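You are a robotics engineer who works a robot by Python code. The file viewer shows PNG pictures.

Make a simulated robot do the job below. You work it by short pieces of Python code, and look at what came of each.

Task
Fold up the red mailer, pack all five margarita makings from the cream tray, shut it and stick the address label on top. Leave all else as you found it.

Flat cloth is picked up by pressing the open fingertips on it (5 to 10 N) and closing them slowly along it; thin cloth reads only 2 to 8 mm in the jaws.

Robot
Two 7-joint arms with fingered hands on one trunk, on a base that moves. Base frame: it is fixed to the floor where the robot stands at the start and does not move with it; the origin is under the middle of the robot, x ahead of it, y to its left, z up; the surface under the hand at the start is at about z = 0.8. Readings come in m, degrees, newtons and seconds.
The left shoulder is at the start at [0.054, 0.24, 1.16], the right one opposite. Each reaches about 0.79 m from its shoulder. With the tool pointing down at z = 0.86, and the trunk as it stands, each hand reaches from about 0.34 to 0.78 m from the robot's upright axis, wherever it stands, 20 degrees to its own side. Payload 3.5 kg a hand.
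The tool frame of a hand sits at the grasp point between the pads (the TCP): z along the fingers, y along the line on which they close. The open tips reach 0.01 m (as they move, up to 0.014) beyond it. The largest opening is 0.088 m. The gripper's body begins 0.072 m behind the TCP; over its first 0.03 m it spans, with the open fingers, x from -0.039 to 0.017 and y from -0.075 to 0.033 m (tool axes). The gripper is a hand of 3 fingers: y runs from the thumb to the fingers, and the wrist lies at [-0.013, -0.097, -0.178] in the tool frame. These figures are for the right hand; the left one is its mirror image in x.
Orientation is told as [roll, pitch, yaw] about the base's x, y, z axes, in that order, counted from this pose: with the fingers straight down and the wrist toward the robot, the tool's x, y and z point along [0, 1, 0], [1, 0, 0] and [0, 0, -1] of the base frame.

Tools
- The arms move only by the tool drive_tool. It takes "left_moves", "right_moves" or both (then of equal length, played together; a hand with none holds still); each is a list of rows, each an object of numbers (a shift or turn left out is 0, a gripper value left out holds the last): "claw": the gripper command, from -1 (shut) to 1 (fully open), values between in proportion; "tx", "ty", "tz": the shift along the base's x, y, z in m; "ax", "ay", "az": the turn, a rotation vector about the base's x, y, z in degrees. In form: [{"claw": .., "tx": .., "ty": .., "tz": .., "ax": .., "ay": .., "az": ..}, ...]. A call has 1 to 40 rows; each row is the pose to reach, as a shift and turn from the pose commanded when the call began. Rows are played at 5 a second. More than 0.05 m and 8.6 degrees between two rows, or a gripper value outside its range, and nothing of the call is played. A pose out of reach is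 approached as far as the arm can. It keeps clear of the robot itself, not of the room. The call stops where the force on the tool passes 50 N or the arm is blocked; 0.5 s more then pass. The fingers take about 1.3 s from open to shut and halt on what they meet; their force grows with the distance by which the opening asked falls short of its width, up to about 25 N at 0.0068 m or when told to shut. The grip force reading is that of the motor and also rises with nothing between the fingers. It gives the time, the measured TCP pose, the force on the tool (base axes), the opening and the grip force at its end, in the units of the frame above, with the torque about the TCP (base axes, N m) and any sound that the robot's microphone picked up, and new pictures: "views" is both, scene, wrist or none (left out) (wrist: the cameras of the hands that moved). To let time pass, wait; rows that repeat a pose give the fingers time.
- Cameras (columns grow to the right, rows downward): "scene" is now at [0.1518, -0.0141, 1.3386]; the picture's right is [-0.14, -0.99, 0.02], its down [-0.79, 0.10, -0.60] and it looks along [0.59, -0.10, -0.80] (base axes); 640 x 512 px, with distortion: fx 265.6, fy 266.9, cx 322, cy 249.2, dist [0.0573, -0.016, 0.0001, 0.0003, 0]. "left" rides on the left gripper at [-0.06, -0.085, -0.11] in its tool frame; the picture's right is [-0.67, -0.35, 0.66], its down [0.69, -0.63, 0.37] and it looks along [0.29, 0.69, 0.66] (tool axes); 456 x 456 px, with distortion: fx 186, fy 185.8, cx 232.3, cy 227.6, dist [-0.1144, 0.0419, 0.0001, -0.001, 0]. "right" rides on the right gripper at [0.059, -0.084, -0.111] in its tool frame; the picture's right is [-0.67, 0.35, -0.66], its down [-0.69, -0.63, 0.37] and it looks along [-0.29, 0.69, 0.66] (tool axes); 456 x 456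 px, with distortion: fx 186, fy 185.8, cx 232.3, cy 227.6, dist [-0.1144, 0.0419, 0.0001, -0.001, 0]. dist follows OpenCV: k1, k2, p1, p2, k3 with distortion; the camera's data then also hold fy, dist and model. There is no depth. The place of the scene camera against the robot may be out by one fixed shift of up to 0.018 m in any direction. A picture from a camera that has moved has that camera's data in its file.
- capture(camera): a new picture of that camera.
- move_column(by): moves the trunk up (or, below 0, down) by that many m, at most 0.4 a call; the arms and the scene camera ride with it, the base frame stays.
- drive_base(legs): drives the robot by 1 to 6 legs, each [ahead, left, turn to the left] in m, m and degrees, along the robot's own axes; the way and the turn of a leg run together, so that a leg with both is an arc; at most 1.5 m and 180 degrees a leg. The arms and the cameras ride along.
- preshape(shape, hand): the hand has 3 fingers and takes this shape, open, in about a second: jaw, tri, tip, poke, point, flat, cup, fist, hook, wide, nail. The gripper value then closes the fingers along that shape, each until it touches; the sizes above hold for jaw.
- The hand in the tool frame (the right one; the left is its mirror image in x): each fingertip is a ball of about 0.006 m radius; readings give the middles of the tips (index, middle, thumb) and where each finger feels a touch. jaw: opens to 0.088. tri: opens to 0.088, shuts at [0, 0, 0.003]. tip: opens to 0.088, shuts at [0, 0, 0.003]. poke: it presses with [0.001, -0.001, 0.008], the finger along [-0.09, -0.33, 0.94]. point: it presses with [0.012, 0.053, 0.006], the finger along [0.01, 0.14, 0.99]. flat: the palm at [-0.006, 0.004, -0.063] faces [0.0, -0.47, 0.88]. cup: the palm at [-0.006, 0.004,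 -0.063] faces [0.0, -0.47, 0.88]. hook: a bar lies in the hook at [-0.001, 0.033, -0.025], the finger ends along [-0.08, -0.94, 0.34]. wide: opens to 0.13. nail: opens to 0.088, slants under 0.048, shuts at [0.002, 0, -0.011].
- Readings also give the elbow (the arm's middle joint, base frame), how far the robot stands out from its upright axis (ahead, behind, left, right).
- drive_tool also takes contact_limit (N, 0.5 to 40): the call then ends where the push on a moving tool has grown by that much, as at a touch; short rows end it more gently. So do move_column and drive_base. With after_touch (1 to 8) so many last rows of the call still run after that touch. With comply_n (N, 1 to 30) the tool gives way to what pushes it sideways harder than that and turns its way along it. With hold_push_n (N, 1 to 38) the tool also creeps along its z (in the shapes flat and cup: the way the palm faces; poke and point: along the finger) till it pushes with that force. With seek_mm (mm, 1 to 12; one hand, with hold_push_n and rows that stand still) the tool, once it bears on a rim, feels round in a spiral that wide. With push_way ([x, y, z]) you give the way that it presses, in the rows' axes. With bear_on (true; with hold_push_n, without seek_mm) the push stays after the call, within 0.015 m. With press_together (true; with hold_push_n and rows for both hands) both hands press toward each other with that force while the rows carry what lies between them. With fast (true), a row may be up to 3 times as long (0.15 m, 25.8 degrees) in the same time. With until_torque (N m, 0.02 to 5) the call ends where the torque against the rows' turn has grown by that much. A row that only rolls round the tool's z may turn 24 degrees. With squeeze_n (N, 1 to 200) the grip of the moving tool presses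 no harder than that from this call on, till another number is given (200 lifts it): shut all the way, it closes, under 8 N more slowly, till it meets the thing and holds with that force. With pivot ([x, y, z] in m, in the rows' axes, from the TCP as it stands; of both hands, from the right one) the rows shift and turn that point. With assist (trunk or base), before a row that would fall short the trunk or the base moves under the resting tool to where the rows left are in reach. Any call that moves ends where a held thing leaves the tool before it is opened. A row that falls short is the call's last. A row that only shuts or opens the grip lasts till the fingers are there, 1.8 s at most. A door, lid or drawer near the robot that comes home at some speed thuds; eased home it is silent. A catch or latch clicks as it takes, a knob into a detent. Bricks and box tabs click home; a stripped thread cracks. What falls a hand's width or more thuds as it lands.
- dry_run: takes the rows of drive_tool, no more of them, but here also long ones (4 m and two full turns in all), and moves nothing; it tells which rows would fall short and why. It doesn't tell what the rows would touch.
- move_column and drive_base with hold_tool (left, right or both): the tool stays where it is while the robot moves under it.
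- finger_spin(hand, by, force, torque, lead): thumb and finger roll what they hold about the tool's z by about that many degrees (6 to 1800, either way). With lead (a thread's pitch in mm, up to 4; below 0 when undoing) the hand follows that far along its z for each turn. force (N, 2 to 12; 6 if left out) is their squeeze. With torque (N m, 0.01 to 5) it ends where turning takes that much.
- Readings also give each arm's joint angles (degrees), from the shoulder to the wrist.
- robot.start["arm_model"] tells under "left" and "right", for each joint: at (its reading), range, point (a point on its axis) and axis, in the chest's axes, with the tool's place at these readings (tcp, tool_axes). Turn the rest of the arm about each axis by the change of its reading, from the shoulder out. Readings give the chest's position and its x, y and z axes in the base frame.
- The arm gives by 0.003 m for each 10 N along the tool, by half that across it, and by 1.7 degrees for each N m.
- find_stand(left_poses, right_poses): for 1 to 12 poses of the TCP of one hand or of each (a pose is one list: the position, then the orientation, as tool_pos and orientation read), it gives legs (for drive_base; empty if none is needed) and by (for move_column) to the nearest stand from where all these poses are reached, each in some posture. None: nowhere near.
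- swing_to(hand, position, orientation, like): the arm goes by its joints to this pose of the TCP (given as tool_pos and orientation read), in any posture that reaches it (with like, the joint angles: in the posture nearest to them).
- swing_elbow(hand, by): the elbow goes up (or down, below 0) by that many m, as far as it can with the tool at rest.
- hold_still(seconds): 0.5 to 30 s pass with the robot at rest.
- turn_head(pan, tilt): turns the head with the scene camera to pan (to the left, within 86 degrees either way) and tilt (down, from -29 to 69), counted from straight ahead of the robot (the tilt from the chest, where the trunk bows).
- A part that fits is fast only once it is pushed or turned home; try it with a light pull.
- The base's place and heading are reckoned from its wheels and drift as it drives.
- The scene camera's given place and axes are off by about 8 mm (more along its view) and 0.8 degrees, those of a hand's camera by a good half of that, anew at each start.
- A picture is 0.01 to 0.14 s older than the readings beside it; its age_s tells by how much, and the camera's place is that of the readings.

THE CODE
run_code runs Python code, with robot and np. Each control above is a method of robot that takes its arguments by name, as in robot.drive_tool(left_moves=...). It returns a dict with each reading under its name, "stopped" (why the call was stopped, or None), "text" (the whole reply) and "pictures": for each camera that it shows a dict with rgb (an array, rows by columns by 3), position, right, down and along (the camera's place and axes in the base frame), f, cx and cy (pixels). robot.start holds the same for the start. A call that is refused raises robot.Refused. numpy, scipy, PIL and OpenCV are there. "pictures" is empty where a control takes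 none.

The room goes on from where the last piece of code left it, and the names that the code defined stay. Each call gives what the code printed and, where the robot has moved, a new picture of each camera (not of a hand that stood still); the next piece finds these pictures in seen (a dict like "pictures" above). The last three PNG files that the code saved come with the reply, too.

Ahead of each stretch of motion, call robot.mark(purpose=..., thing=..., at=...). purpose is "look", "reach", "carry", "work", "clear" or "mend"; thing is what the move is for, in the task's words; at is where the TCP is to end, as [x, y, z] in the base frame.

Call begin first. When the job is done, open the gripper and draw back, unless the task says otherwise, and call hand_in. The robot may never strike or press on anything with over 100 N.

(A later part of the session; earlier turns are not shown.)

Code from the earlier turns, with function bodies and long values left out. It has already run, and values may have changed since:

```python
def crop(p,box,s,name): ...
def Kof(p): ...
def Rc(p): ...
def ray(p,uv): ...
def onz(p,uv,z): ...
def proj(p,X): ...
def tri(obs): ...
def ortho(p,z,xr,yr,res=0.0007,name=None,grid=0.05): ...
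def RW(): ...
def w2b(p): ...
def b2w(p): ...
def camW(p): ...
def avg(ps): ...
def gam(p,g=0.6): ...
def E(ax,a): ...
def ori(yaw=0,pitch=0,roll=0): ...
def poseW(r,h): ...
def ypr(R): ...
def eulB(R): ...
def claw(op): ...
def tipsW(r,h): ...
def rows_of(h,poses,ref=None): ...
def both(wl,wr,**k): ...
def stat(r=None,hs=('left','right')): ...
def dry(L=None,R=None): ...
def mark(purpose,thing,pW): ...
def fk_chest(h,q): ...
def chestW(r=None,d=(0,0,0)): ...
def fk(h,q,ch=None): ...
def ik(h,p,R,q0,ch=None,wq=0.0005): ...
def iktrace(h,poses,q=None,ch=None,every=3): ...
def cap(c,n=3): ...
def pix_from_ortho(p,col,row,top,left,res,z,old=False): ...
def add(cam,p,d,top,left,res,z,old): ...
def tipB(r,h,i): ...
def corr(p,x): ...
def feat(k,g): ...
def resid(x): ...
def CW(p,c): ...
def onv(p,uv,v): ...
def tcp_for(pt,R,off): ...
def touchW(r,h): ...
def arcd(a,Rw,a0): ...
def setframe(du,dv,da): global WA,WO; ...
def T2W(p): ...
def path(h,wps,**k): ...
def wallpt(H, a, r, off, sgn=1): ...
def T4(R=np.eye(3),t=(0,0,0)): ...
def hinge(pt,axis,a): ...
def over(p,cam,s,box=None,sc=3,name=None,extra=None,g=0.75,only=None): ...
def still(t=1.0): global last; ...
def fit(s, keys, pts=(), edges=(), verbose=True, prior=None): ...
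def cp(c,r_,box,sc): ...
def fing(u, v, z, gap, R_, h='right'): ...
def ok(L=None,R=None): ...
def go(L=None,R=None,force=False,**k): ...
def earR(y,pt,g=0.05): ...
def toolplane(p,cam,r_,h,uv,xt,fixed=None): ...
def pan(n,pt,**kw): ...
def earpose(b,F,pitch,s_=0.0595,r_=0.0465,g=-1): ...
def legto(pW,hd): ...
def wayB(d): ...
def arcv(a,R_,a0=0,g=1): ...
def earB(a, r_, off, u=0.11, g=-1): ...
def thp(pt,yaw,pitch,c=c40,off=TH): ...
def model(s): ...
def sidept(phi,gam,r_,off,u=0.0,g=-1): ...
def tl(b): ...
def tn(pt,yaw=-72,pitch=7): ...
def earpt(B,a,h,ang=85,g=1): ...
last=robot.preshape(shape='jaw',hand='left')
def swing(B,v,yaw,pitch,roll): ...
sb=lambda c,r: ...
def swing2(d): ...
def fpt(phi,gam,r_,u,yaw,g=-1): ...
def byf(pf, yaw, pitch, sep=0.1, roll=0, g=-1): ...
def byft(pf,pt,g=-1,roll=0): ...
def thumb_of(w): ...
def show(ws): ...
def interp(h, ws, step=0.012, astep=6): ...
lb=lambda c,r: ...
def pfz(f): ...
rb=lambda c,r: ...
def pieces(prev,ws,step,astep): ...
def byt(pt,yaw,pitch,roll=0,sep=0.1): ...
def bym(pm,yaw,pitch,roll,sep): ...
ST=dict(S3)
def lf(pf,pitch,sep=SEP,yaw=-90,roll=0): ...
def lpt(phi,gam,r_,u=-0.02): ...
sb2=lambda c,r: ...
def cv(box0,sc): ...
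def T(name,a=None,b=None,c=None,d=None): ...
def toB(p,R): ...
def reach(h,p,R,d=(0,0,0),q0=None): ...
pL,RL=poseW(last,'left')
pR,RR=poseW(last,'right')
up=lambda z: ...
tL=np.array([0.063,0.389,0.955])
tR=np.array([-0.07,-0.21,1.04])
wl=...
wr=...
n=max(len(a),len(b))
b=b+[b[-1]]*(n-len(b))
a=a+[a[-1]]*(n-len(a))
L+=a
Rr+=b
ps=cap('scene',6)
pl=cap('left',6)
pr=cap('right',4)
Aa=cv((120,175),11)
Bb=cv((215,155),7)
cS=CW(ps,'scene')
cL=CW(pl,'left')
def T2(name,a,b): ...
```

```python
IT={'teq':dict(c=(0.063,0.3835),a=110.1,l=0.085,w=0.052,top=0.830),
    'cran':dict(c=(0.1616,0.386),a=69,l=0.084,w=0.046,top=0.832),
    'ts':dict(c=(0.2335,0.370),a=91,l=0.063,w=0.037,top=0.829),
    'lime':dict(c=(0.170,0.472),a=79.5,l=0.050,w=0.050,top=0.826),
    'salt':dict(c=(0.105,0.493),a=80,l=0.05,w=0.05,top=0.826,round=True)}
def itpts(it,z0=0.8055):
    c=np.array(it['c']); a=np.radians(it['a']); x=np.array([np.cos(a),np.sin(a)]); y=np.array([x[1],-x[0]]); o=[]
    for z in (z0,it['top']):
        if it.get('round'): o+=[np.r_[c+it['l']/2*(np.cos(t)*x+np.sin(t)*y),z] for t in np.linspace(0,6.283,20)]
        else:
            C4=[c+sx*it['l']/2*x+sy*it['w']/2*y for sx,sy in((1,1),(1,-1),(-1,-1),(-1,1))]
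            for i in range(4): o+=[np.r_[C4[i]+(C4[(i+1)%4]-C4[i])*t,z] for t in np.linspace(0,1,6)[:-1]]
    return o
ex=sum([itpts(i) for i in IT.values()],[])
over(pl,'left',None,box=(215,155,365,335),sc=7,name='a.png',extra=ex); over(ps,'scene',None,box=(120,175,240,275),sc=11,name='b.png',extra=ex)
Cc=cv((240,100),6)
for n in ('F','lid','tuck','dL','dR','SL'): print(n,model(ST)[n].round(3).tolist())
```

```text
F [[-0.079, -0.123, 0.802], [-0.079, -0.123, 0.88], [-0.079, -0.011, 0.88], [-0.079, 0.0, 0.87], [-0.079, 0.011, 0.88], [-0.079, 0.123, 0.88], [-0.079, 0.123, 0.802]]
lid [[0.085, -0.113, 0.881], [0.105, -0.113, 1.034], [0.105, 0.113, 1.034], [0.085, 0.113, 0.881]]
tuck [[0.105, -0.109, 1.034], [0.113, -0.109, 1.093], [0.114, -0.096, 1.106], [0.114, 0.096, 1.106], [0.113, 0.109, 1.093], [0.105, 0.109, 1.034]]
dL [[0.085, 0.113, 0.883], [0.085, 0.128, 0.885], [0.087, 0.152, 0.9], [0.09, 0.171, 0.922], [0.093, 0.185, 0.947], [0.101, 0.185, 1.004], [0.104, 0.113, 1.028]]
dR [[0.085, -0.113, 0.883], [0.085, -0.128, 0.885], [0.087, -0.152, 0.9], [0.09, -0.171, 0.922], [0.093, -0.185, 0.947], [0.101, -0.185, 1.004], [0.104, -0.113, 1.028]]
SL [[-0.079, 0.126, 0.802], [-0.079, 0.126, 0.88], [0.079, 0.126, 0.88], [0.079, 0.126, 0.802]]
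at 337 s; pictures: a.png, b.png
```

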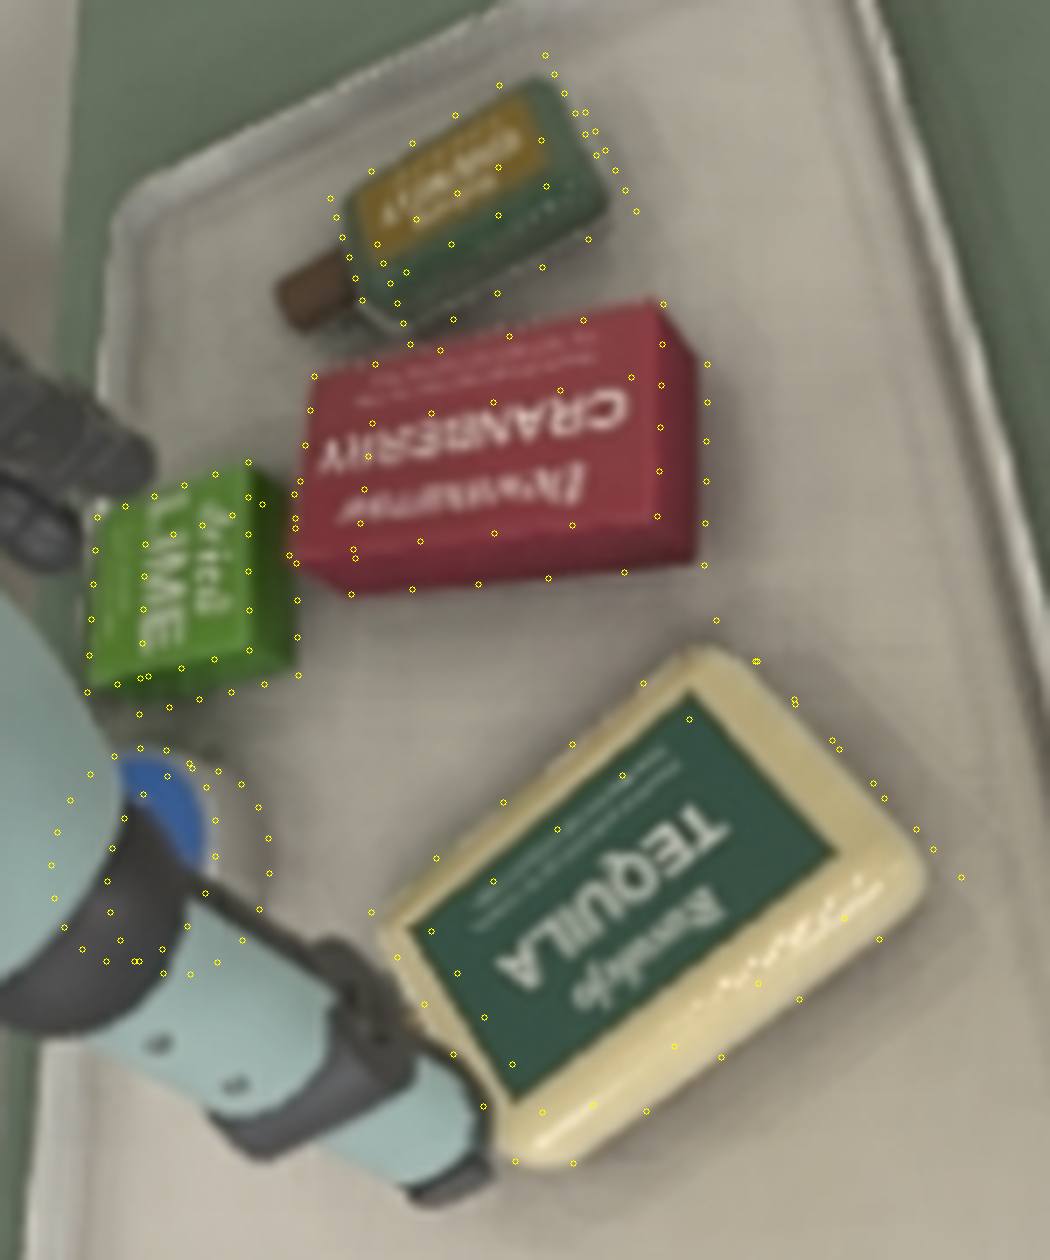

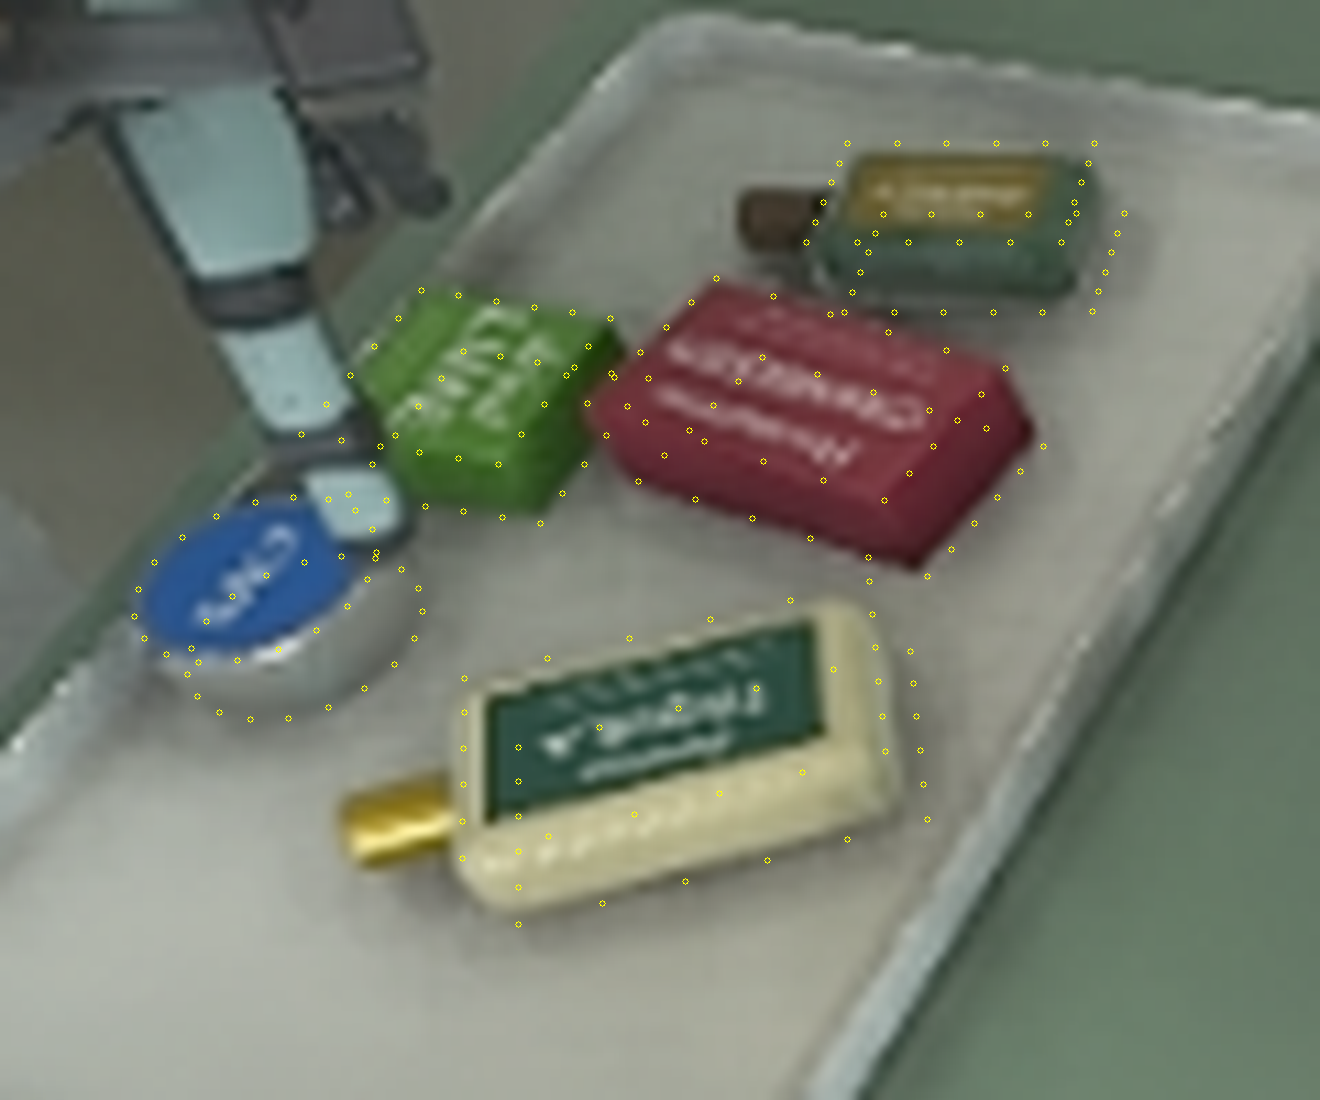

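```python
IT['teq']['c']=(0.0625,0.3855); IT['ts'].update(c=(0.234,0.372),w=0.033,l=0.061)
pts=[(ps,'scene','F',0,Cc(962,1200)),(ps,'scene','F',6,Cc(266,1196)),(ps,'scene','F',1,Cc(1003,1086)),(ps,'scene','F',5,Cc(240,1084)),
     (ps,'scene','lid',0,Cc(912,714)),(ps,'scene','lid',3,Cc(306,712)),(ps,'scene','lid',1,Cc(995,326)),(ps,'scene','lid',2,Cc(258,332)),
     (ps,'scene','dL',5,Cc(58,428)),(ps,'scene','dR',5,Cc(1190,412)),(ps,'scene','tuck',2,Cc(978,78)),(ps,'scene','tuck',3,Cc(302,88))]
ST=fit(ST,['u','v','a','F','B','lid'],pts=pts)
over(pr,'right',ST,box=(90,80,330,280),sc=5,name='a.png',g=0.6)
p,R=poseW(last,'left')
mark('reach','tequila bottle',p-up(0.08))
last=robot.move_column(by=-0.08); stat()
print(last['chest position'],last['chest axes'])
```

```text
{'u': 0.0016, 'v': -0.0013, 'a': 0.5311, 'F': 91.1816, 'B': 85.9174, 'lid': -2.7933} res [-1.6  0.1  1.2  0.4  0.2 -0.   0.6  0.  -1.9 -0.   1.1  0.7 -1.1  0.4  1.1  0.6 -0.2 -0.9  0.8  0.2  1.2 -0.5 -1.4 -0.6]
t 338.6 stopped: None
  left W [0.0626 0.3906 0.8627] ypr [19.4  0.1 -0.5] F [ 0.6  0.2 -0.8] gap 0.0796 grip 0.0
  right W [-0.071  -0.2101  0.949 ] ypr [44.9 10.1  0.1] F [-0.2  1.  -0.5] gap 0.0401 grip 0.1
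[0.1001, 0.1687, 1.0773] [[0.9719, -0.0415, -0.2319], [0.0426, 0.9991, -0.0002], [0.2317, -0.0097, 0.9727]]
at 339 s; pictures: scene, right, left, a.png
```

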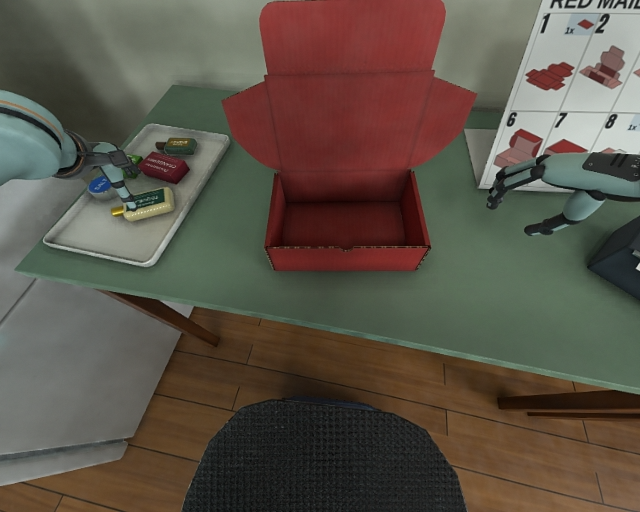

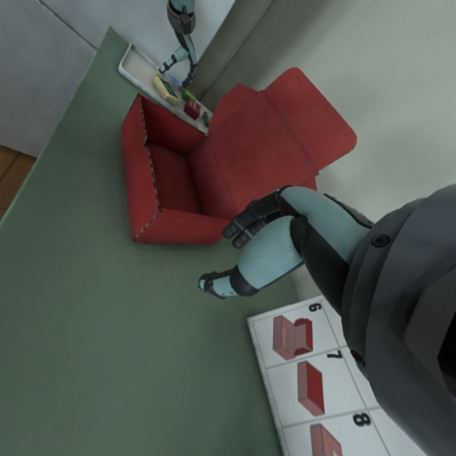

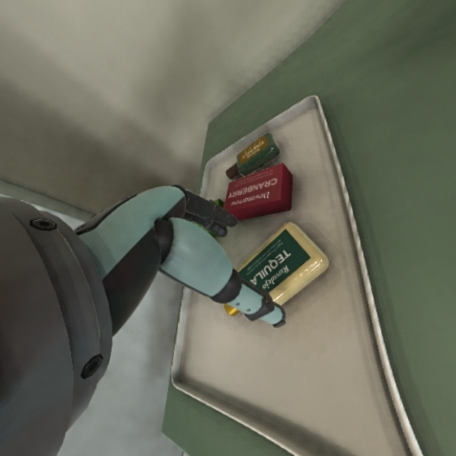

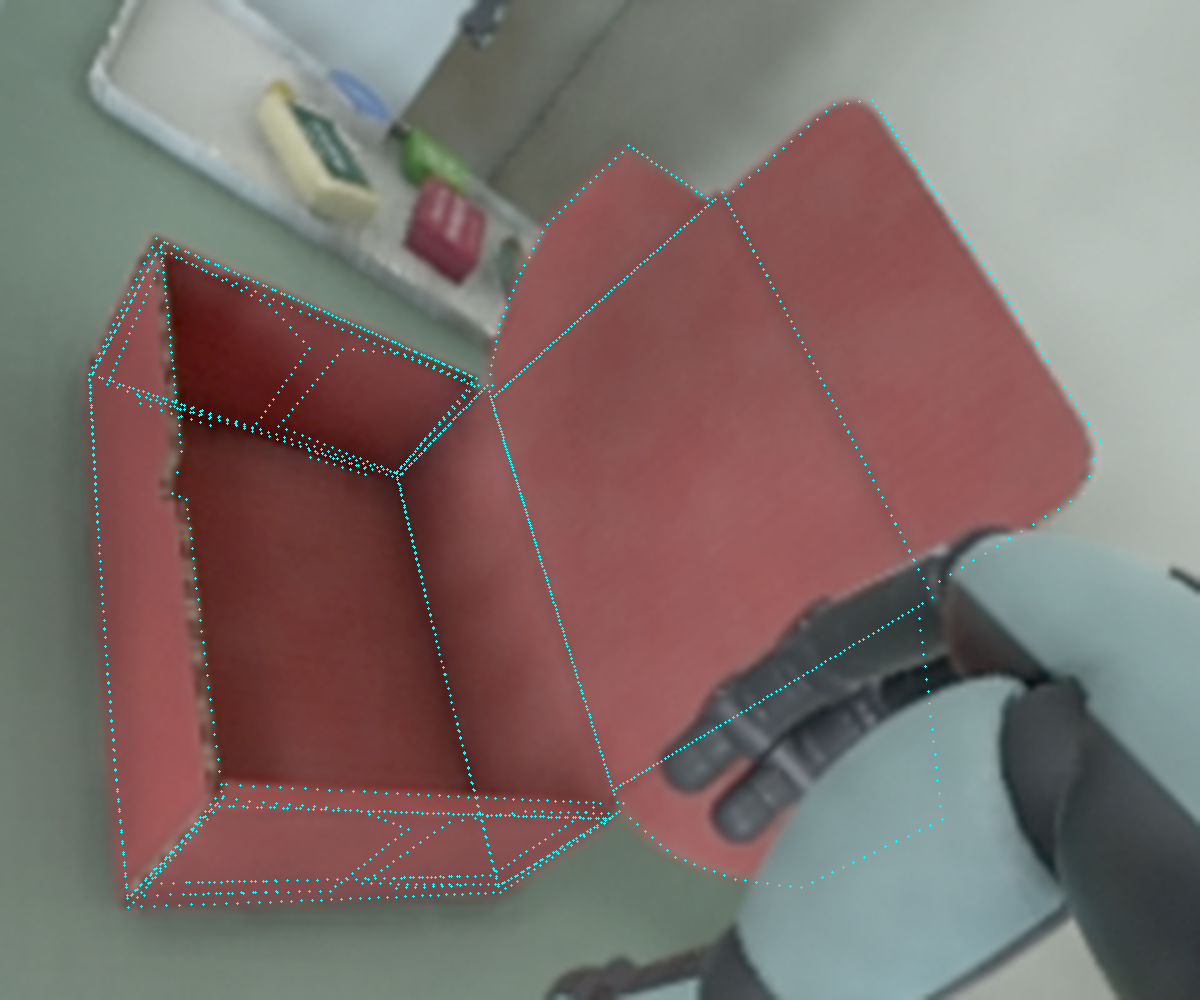

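```python
def gpose(k,roll=0,dx=-0.001,dz=0.002,pitch=0):
    it=IT[k]; R=ori(it['a']-90,pitch,roll); zc=(it['top']+0.806)/2
    return np.r_[it['c'],zc+dz]+dx*ori(it['a']-90)[:,0],R
def grip(k,sq):
    p,R=poseW(last,'left'); return go(L=[(p,R,-1)],squeeze_n=sq)
gp,gR=gpose('teq')
mark('reach','tequila bottle',gp)
p,R=poseW(last,'left')
L=pieces((p,R,claw(0.08)),[(gp+up(0.022),gR,claw(0.072)),(gp+up(0.006),gR,claw(0.068)),(gp,gR,claw(0.066))],0.02,6)
L.append((gp,gR,-1))
go(L=L,squeeze_n=18)
print(touchW(last,'left'))
```

```text
t 340.8 stopped: None
  left W [0.0646 0.3834 0.8191] ypr [19.9  0.1 -0.1] F [-0.  -0.2  0.1] gap 0.0516 grip 18.2
  > left_touch: [[-0.0049, 0.0291, 0.0028], [0.0089, 0.0287, 0.0025], [0.0003, -0.0267, 0.0037]]
  > left joints allow a turn about the tool's z of: [160.0, -50.0]
[array([0.0936, 0.3887, 0.8164]), array([0.0886, 0.4016, 0.8166]), array([0.0394, 0.3746, 0.8154])]
at 341 s; pictures: scene, left
```

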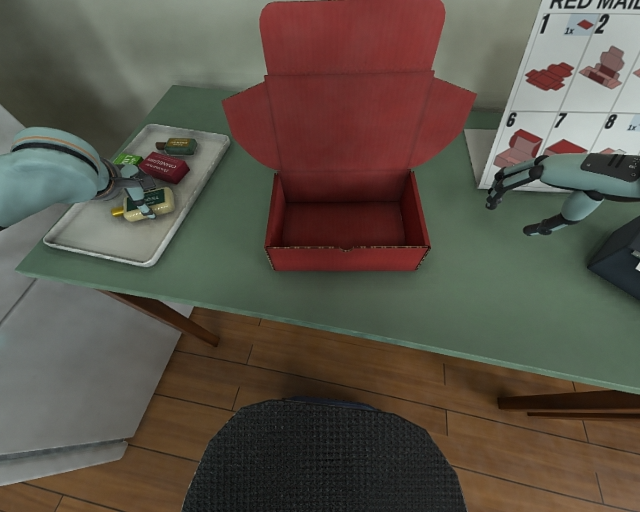

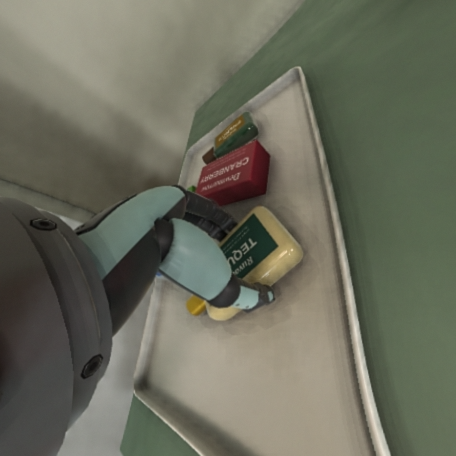

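```python
def carry_rows(dst,Rd,zin=0.856,mid=None):
    p,R=poseW(last,'left')
    y0=ypr(R); y1=ypr(Rd)
    o=lambda f: ori(*(y0+(y1-y0)*f))
    a=p+up(0.03)
    b=np.array([p[0]+(min(dst[0],0.0)-p[0])*0.35,p[1]+(dst[1]-p[1])*0.15,0.895])
    c=np.array([min(dst[0],0.0)+0.005,0.19,0.925])
    d=np.array([dst[0],dst[1]+0.012 if dst[1]<0.03 else dst[1]+0.006,0.915])
    e=np.array([dst[0],dst[1],0.885]); f=np.array([dst[0],dst[1],zin])
    fc=0.62 if dst[1]<-0.03 else 0.75
    return path('left',[(a,R),(b,o(0.2)),(c,o(fc)),(d,o(0.98)),(e,Rd),(f,Rd)],step=0.036,astep=7)
BX=np.array([0.0016,-0.0013,0])
dst=np.array([-0.0225,-0.057,0.816])+BX; Rd=ori(-89.5,0,0)
L=carry_rows(dst,Rd); print(len(L)); iktrace('left',L,every=4)
mark('carry','tequila bottle',dst)
go(L=L)
print(touchW(last,'left'))
```

```text
20
   left 0 [0.065 0.383 0.843] [ 36.  81. -26. 116.  73. -88.  95.] err 0.0 0.0 elbow [-0.26  0.54  1.03]
   left 4 [0.029 0.305 0.9  ] [ 39.  84. -21. 127.  85. -84.  76.] err 0.0 0.0 elbow [-0.25  0.54  1.05]
   left 8 [-0.008  0.232  0.922] [ 45.  80. -20. 131.  97. -82.  53.] err 0.0 0.0 elbow [-0.23  0.53  1.04]
   left 12 [-0.018  0.118  0.924] [ 62.  60. -33. 125. 102. -89.  41.] err 0.0 0.0 elbow [-0.15  0.46  1.  ]
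   left 16 [-0.021 -0.036  0.917] [ 76.  33. -44. 105. 103. -92.  25.] err 0.0 0.0 elbow [-0.09  0.32  0.98]
   left 19 [-0.021 -0.058  0.856] [ 71.  27. -46.  99.  98. -89.  13.] err 0.0 0.0 elbow [-0.1   0.3   0.95]
t 345.8 stopped: None
  left W [-0.0206 -0.0561  0.8547] ypr [-89.2  -0.3  -0.1] F [-0.5  0.3 -1.4] gap 0.0479 grip 18.0
  > left_touch: [[-0.0049, 0.0295, 0.0032], [0.0089, 0.0291, 0.0035], [0.0008, -0.0271, 0.0023]]
  > left joints allow a turn about the tool's z of: [90.0, -100.0]
[array([-0.0251, -0.0857,  0.8514]), array([-0.0113, -0.0851,  0.851 ]), array([-0.0202, -0.029 ,  0.8525])]
at 346 s; pictures: scene, left
```

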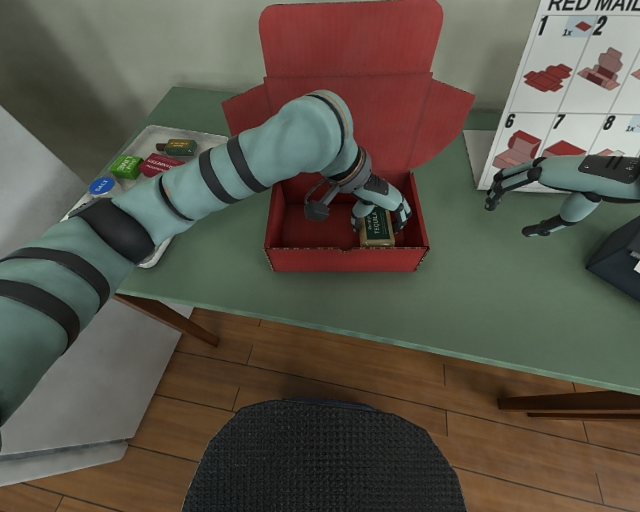

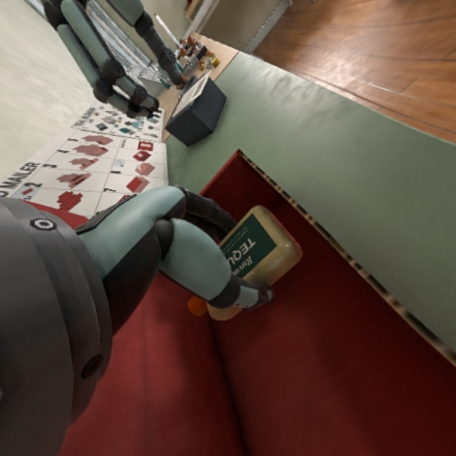

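```python
pr=cap('right',3); ps=cap('scene',3)
p,R=poseW(last,'left')
ex=[p+R@np.array([0,y,z]) for y in (-0.06,-0.05,-0.04,0.04,0.05,0.06) for z in (0,-0.02,-0.04,-0.06)]
over(ps,'scene',None,box=(300,150,440,270),sc=9,name='a.png',extra=ex); over(pr,'right',None,box=(100,70,260,260),sc=6,name='b.png',extra=ex,g=0.55)
```

```text
at 346 s; pictures: a.png, b.png
```

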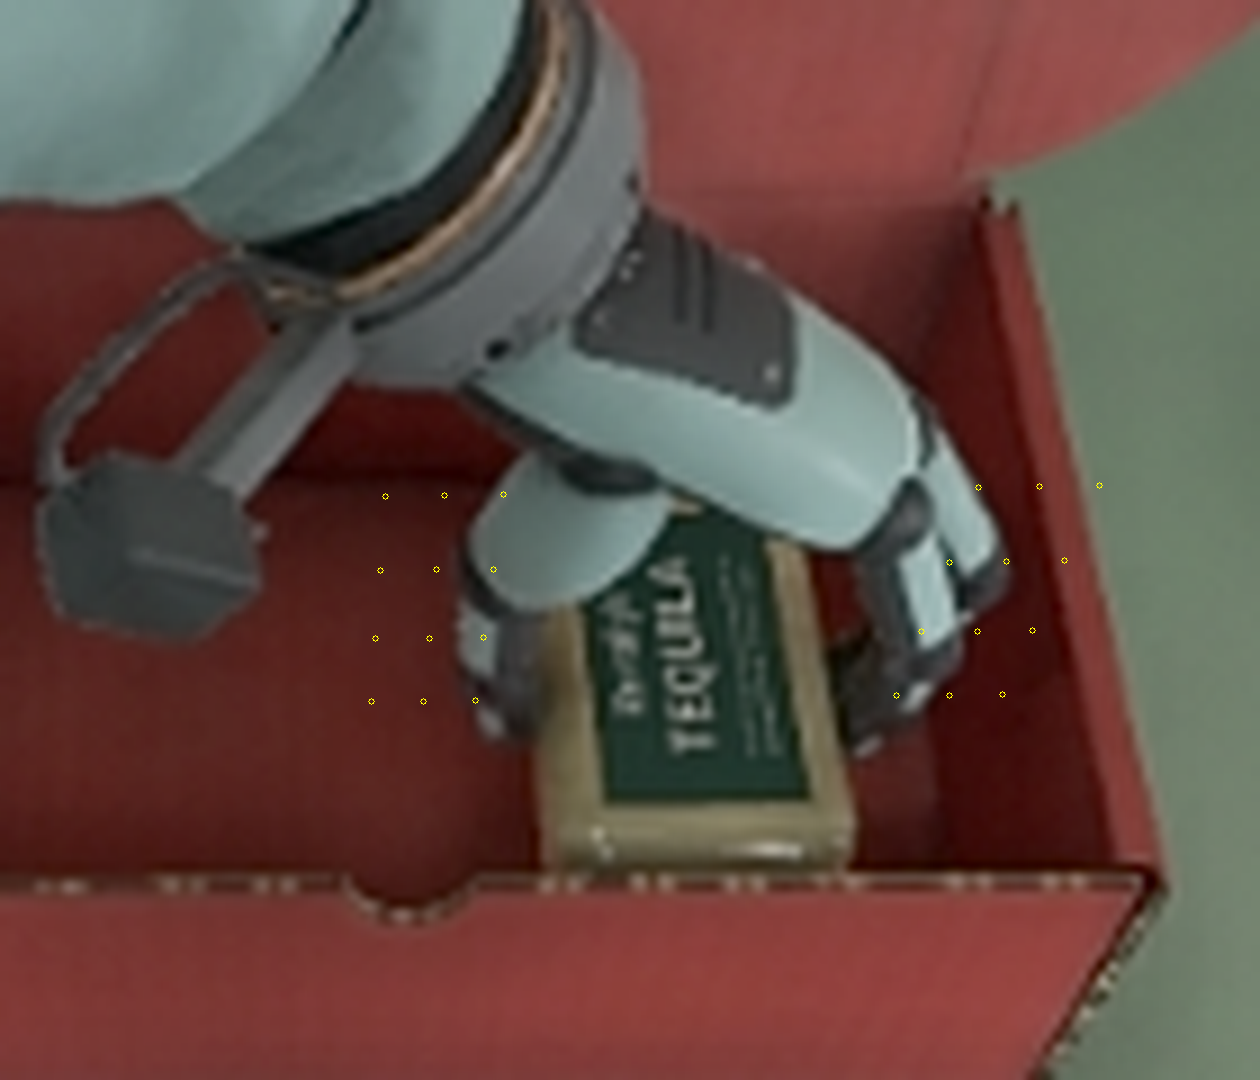

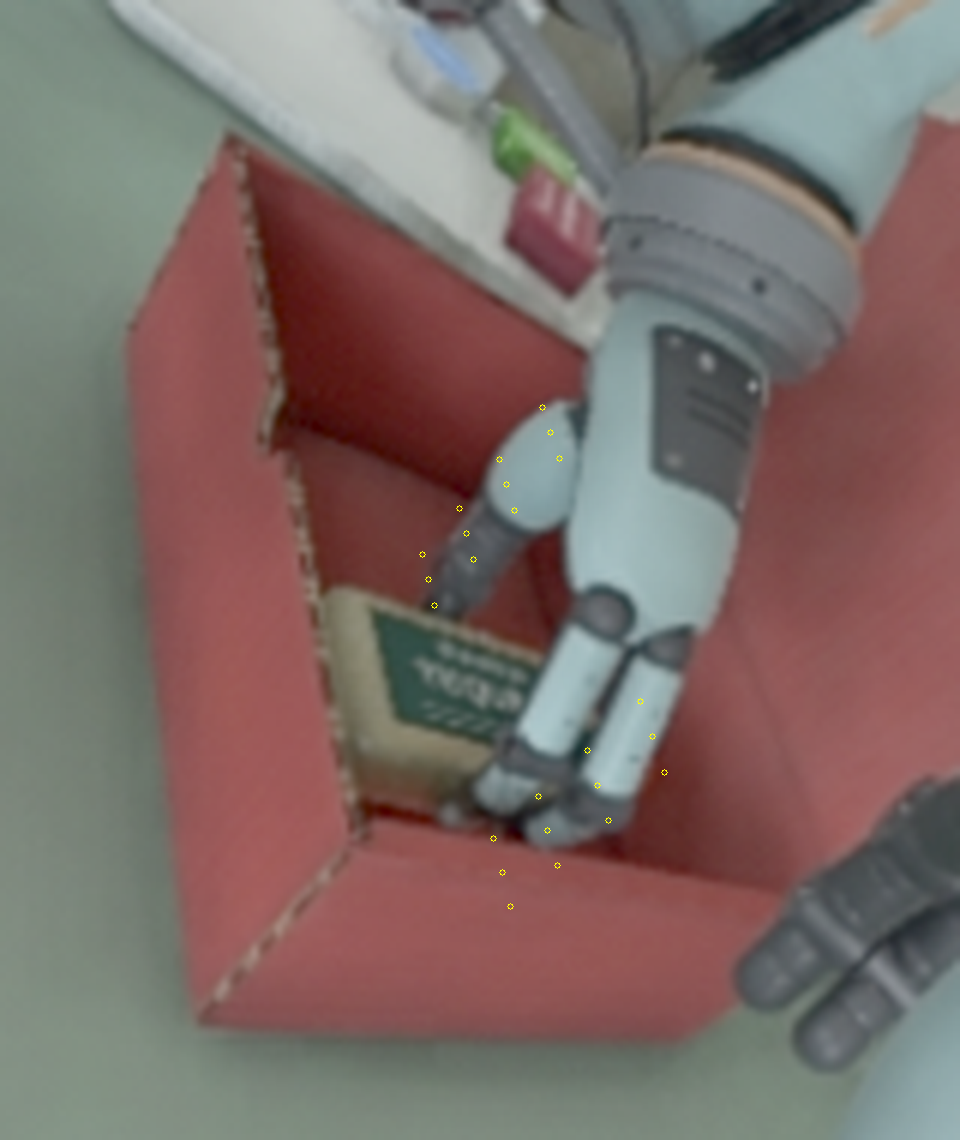

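```python
p,R=poseW(last,'left')
dst=np.array([-0.0215,-0.060,0.8135])
mark('carry','tequila bottle',dst+up(0.002))
L=pieces((p,R,-1),[(dst+up(0.02),R,-1),(dst,R,-1)],0.005,6)
go(L=[x[:2] for x in L],contact_limit=3)
```

```text
t 348.6 stopped: stopped in row 10 (left hand): the force on the tool changed by as much as was asked; the commanded pose now lies on the row's line, as far along as the tool got
  left W [-0.0229 -0.0612  0.8166] ypr [-89.3  -0.2  -0.1] F [ 0.1 -0.5 -0.3] gap 0.0479 grip 18.3
  > left_touch: [[-0.0048, 0.0298, 0.0038], [0.0087, 0.0292, 0.0032], [0.0004, -0.0263, 0.0036]]
  > left joints allow a turn about the tool's z of: [110.0, -100.0]
  > stopped in row 10 (left hand): the force on the tool changed by as much as was asked; the commanded pose now lies on the row's line, as far along as the tool got
at 349 s; pictures: scene, left
```

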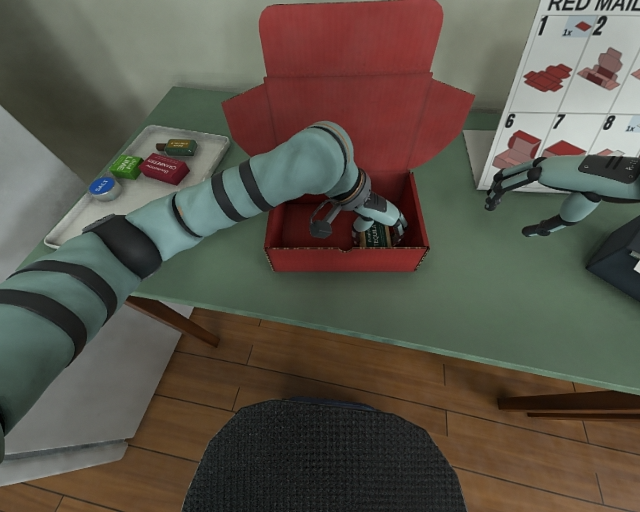

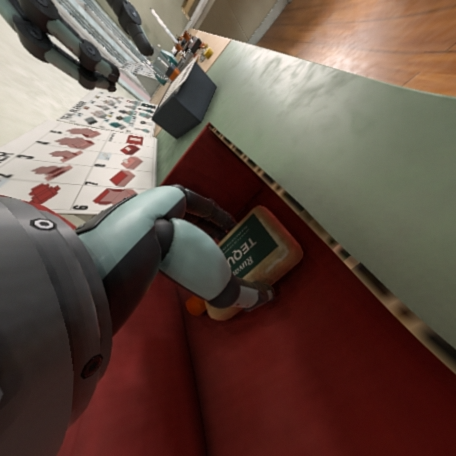

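```python
def leave_and_grip(k,name,open0,open1,sq,dv=0.0,**kw):
    p,R=poseW(last,'left'); gp,gR=gpose(k,**kw)
    y0=ypr(R); y1=ypr(gR); o=lambda f: ori(*(y0+(y1-y0)*f))
    q=p+np.array([0,dv,0.001])
    L=[(p+np.array([0,dv/2,0]),R,claw(open0)),(q,R,claw(open0)),(q+up(0.008),R,claw(open0))]
    u0=min(p[0],0.0)
    ws=[(q+up(0.045),R,claw(open0)),(np.array([(p[0]+u0)/2,p[1]+0.012,0.905]),o(0.03),claw(open0)),(np.array([u0+0.01,0.2,0.92]),o(0.35),claw(open1+0.006)),
        (np.array([u0+(gp[0]-u0)*0.55,0.2+(gp[1]-0.2)*0.8,0.895]),o(0.8),claw(open1+0.006)),(gp+up(0.04),gR,claw(open1+0.004)),(gp+up(0.02),gR,claw(open1))]
    L+=path('left',ws,start=L[-1][:2],step=0.04,astep=7.2)
    L+=[(gp+up(0.008),gR,claw(open1)),(gp+up(0.001),gR,claw(open1)),(gp,gR,claw(open1)),(gp,gR,-1)]
    mark('reach',name,gp); print(len(L))
    go(L=L,squeeze_n=sq); print('aim',gp.round(4),touchW(last,'left'))
leave_and_grip('ts','small green liqueur bottle',0.064,0.052,16,dv=0.003,dz=0.003)
```

```text
27
t 355.8 stopped: None
  left W [0.2329 0.3731 0.8198] ypr [ 1.  -0.   0.2] F [-0.  -0.1  0.5] gap 0.0344 grip 15.9
  > left_touch: [[-0.0046, 0.0179, 0.0034], [0.0091, 0.018, 0.0031], [0.0001, -0.0262, 0.0027]]
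  > left joints allow a turn about the tool's z of: [50.0, -80.0]
aim [0.234  0.371  0.8205] [array([0.2509, 0.3689, 0.8164]), array([0.2508, 0.3826, 0.8167]), array([0.2067, 0.3728, 0.8171])]
at 356 s; pictures: scene, left
```

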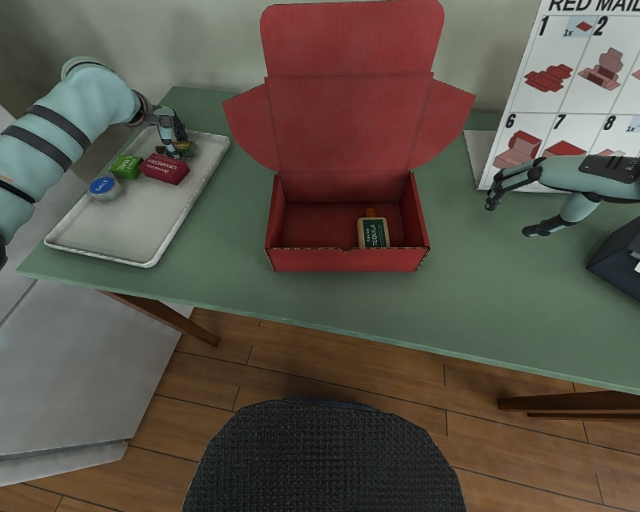

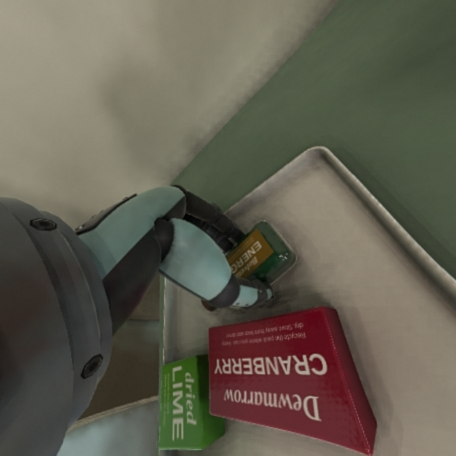

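```python
pl=cap('left',4); ps=cap('scene',3)
crop(gam(pl,0.6),(200,200,320,330),9,'a.png')
ortho(gam(CW(ps,'scene'),0.7),0.827,(-0.09,0.1),(-0.14,0.14),0.00025,'b.png',0.02)
print(last['left_fingertips'])
```

```text
[[-0.0051, 0.0211, 0.0031], [0.0102, 0.0207, 0.0024], [-0.0003, -0.0301, 0.0026]]
at 356 s; pictures: a.png, b.png
```

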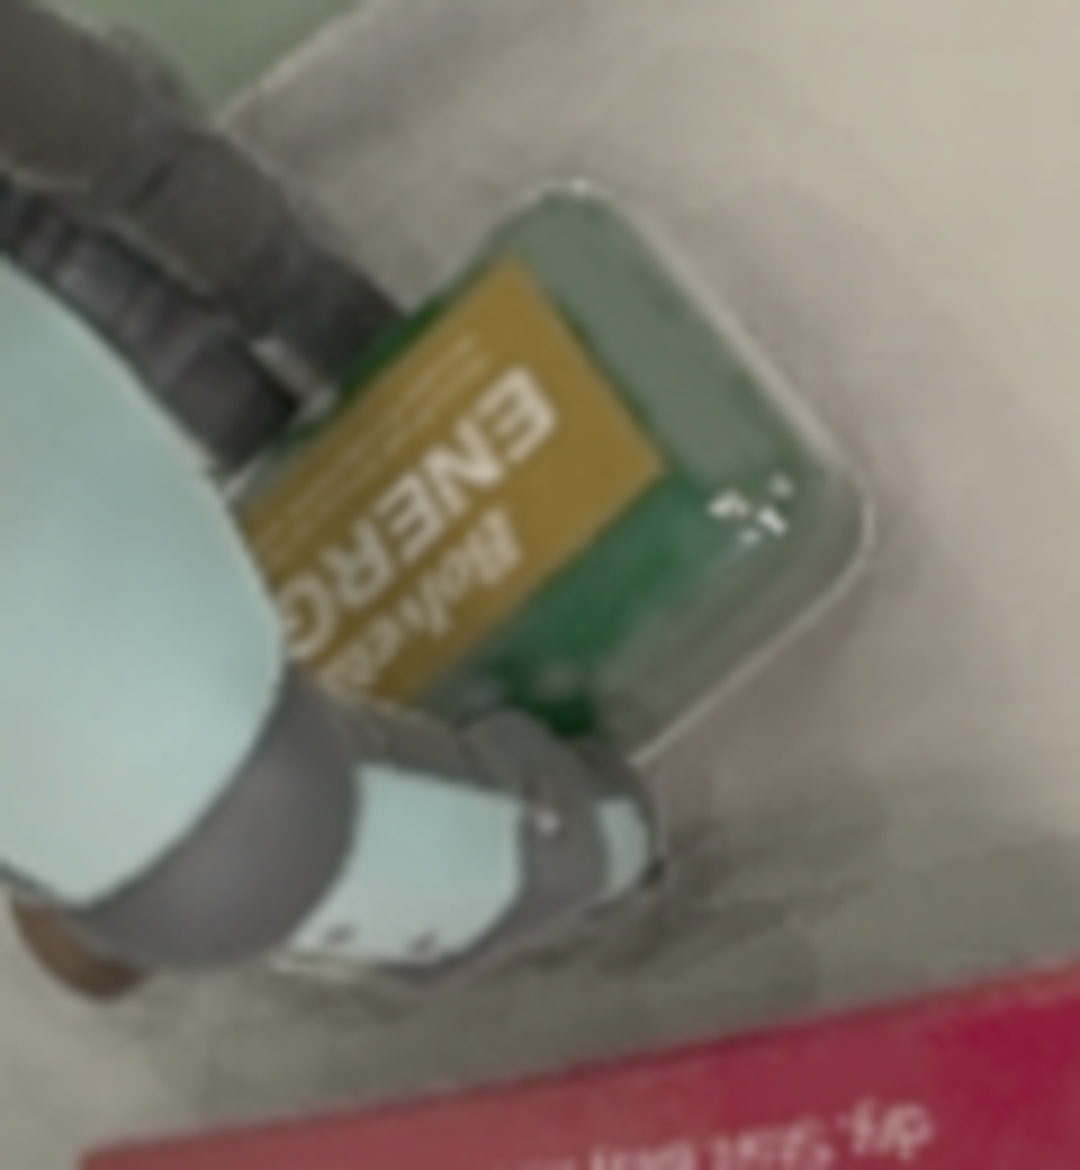

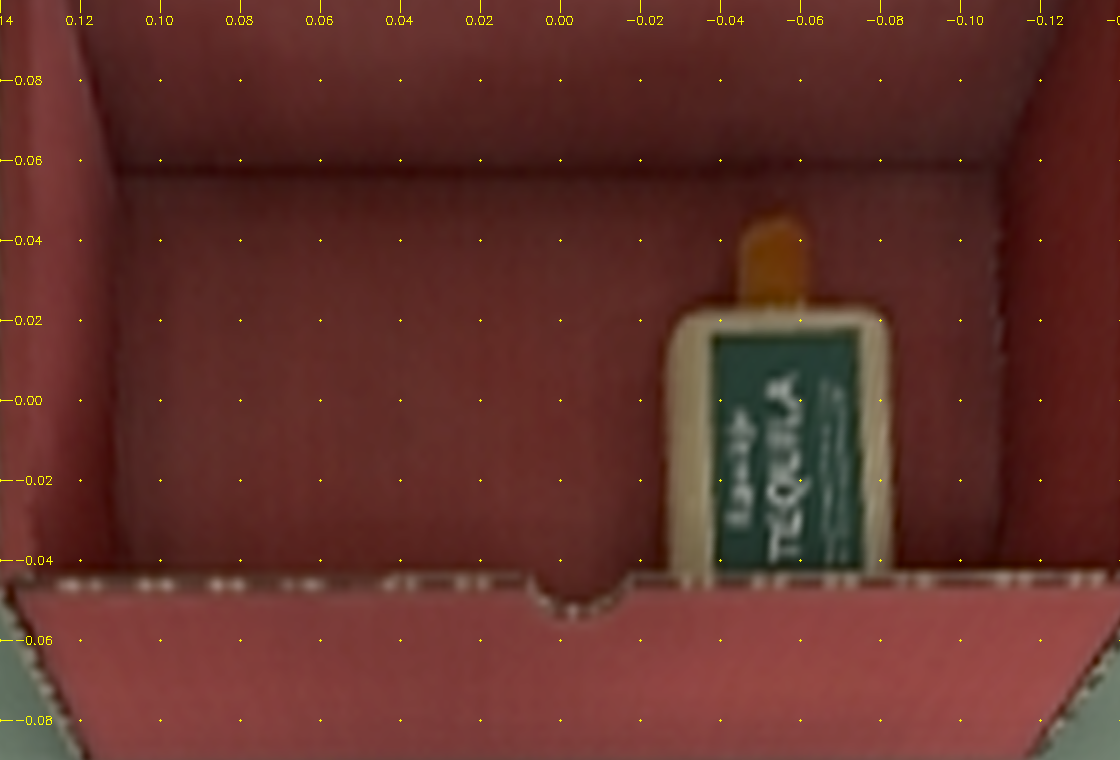

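```python
def carry_rows(dst,Rd,zin=0.84):
    p,R=poseW(last,'left')
    y0=ypr(R); y1=ypr(Rd)
    o=lambda f: ori(*(y0+(y1-y0)*f))
    u0=min(dst[0],0.0)
    a=p+up(0.035)
    b=np.array([p[0]+(u0-p[0])*0.45,p[1]+(0.2-p[1])*0.25,0.895])
    c=np.array([u0+0.005,0.2,0.925])
    d=np.array([dst[0]*0.9+u0*0.1,dst[1]+0.008,0.915])
    e=np.array([dst[0],dst[1],0.88]); f=np.array([dst[0],dst[1],zin])
    return path('left',[(a,R),(b,o(0.25)),(c,o(0.7)),(d,o(0.98)),(e,Rd),(f,Rd)],step=0.038,astep=7)
Rd=ori(-89.5,0,0); dst=np.array([-0.031,0.011,0.8172])
L=carry_rows(dst,Rd,zin=0.838); print(len(L))
mark('carry','small green bottle',[-0.031,-0.003,0.817])
go(L=L)
p,R=poseW(last,'left'); print(touchW(last,'left'))
if last['stopped'] is None and last['left_finger_gap']>0.025:
    L=pieces((p,R,-1),[(np.array([-0.031,0.009,0.821]),Rd,-1),(np.array([-0.031,-0.003,0.8195]),Rd,-1),(np.array([-0.031,-0.003,0.814]),Rd,-1)],0.005,6)
    go(L=[x[:2] for x in L],contact_limit=3)
```

```text
20
t 360.8 stopped: None
  left W [-0.028   0.0103  0.8403] ypr [-89.5  -0.    0. ] F [-1.1  0.6  0.6] gap 0.0333 grip 15.5
  > left_touch: [[-0.0053, 0.0171, 0.0046], [0.009, 0.0172, 0.003], [0.0003, -0.027, 0.003]]
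  > left joints allow a turn about the tool's z of: [100.0, -100.0]
[array([-0.0332, -0.0069,  0.8357]), array([-0.0189, -0.0068,  0.8373]), array([-0.028 ,  0.0373,  0.8373])]
t 363.1 stopped: stopped in row 9 (left hand): the force on the tool changed by as much as was asked; the commanded pose now lies on the row's line, as far along as the tool got
  left W [-0.0318 -0.0049  0.8197] ypr [-89.5  -0.    0. ] F [-0.4 -0.3 -0.9] gap 0.0342 grip 16.0
  > left_touch: [[-0.0052, 0.0166, 0.0041], [0.0086, 0.0165, 0.0023], [-0.0001, -0.0272, 0.0027]]
  > left joints allow a turn about the tool's z of: [110.0, -90.0]
  > stopped in row 9 (left hand): the force on the tool changed by as much as was asked; the commanded pose now lies on the row's line, as far along as the tool got
at 363 s; pictures: scene, left
```

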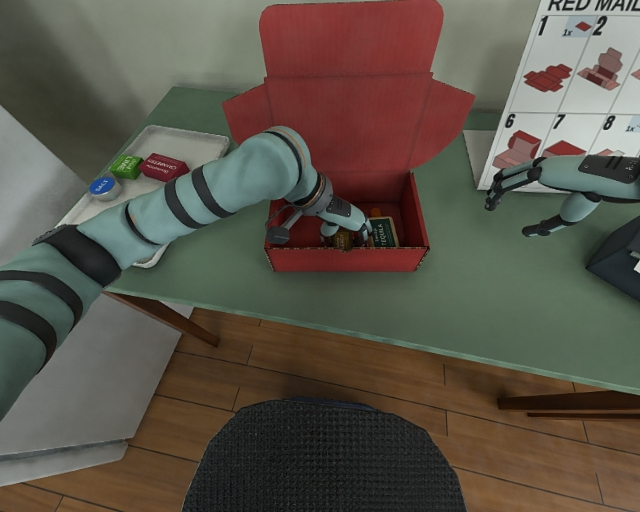

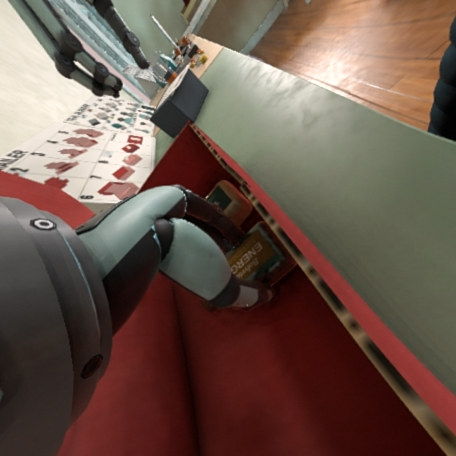

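```python
def leave_and_grip(k,name,open0,open1,sq,dv=0.0,down=0.0,**kw):
    p,R=poseW(last,'left'); gp,gR=gpose(k,**kw)
    y0=ypr(R); y1=ypr(gR); o=lambda f: ori(*(y0+(y1-y0)*f))
    L=[]
    if down: p=p-up(down); L.append((p,R))
    q=p+np.array([0,dv,0.001])
    L+=[(p+np.array([0,dv/2,0]),R,claw(open0)),(q,R,claw(open0)),(q+up(0.008),R,claw(open0))]
    u0=min(p[0],0.0)
    ws=[(q+up(0.045),R,claw(open0)),(np.array([(p[0]+u0)/2,p[1]+0.008,0.905]),o(0.03),claw(open0)),(np.array([u0+0.01,0.2,0.92]),o(0.35),claw(open1+0.006)),
        (np.array([u0+(gp[0]-u0)*0.55,0.2+(gp[1]-0.2)*0.8,0.895]),o(0.8),claw(open1+0.006)),(gp+up(0.04),gR,claw(open1+0.004)),(gp+up(0.02),gR,claw(open1))]
    L+=path('left',ws,start=L[-1][:2],step=0.04,astep=7.2)
    L+=[(gp+up(0.008),gR,claw(open1)),(gp+up(0.001),gR,claw(open1)),(gp,gR,claw(open1)),(gp,gR,-1)]
    mark('reach',name,gp); print(len(L))
    go(L=L,squeeze_n=sq); print('aim',gp.round(4),touchW(last,'left'))
leave_and_grip('cran','cranberry carton',0.048,0.066,13,dv=0.0055,down=0.002,dz=0.004)
```

```text
25
t 370.1 stopped: None
  left W [0.1608 0.3841 0.8215] ypr [-21.3  -0.1  -0. ] F [0.3 0.5 1.1] gap 0.0448 grip 12.8
  > left_touch: [[-0.005, 0.026, 0.0031], [0.0093, 0.0256, 0.0031], [-0.0004, -0.0238, 0.0019]]
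  > left joints allow a turn about the tool's z of: [70.0, -110.0]
aim [0.1612 0.3851 0.823 ] [array([0.1832, 0.37  , 0.8184]), array([0.188 , 0.3835, 0.8184]), array([0.1385, 0.3924, 0.8196])]
at 370 s; pictures: scene, left
```

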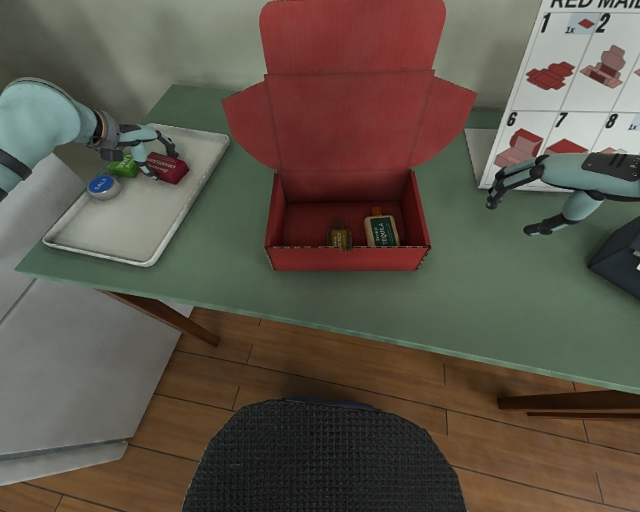

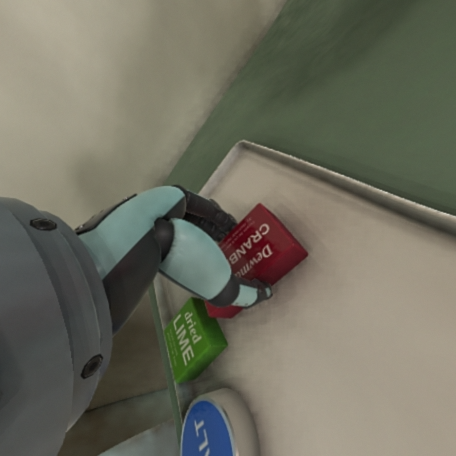

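```python
ps=cap('scene',4); pl=cap('left',3)
ortho(gam(CW(ps,'scene'),0.7),0.826,(-0.09,0.1),(-0.14,0.14),0.00025,'b.png',0.02)
ortho(gam(CW(pl,'left'),0.7),0.826,(0.06,0.24),(0.33,0.55),0.00025,'a.png',0.02)
over(ps,'scene',ST,box=(220,0,480,290),sc=4,name='c.png',only=['F','lid','tuck','dL','dR','TL','TR'])
```

```text
at 370 s; pictures: b.png, a.png, c.png
```

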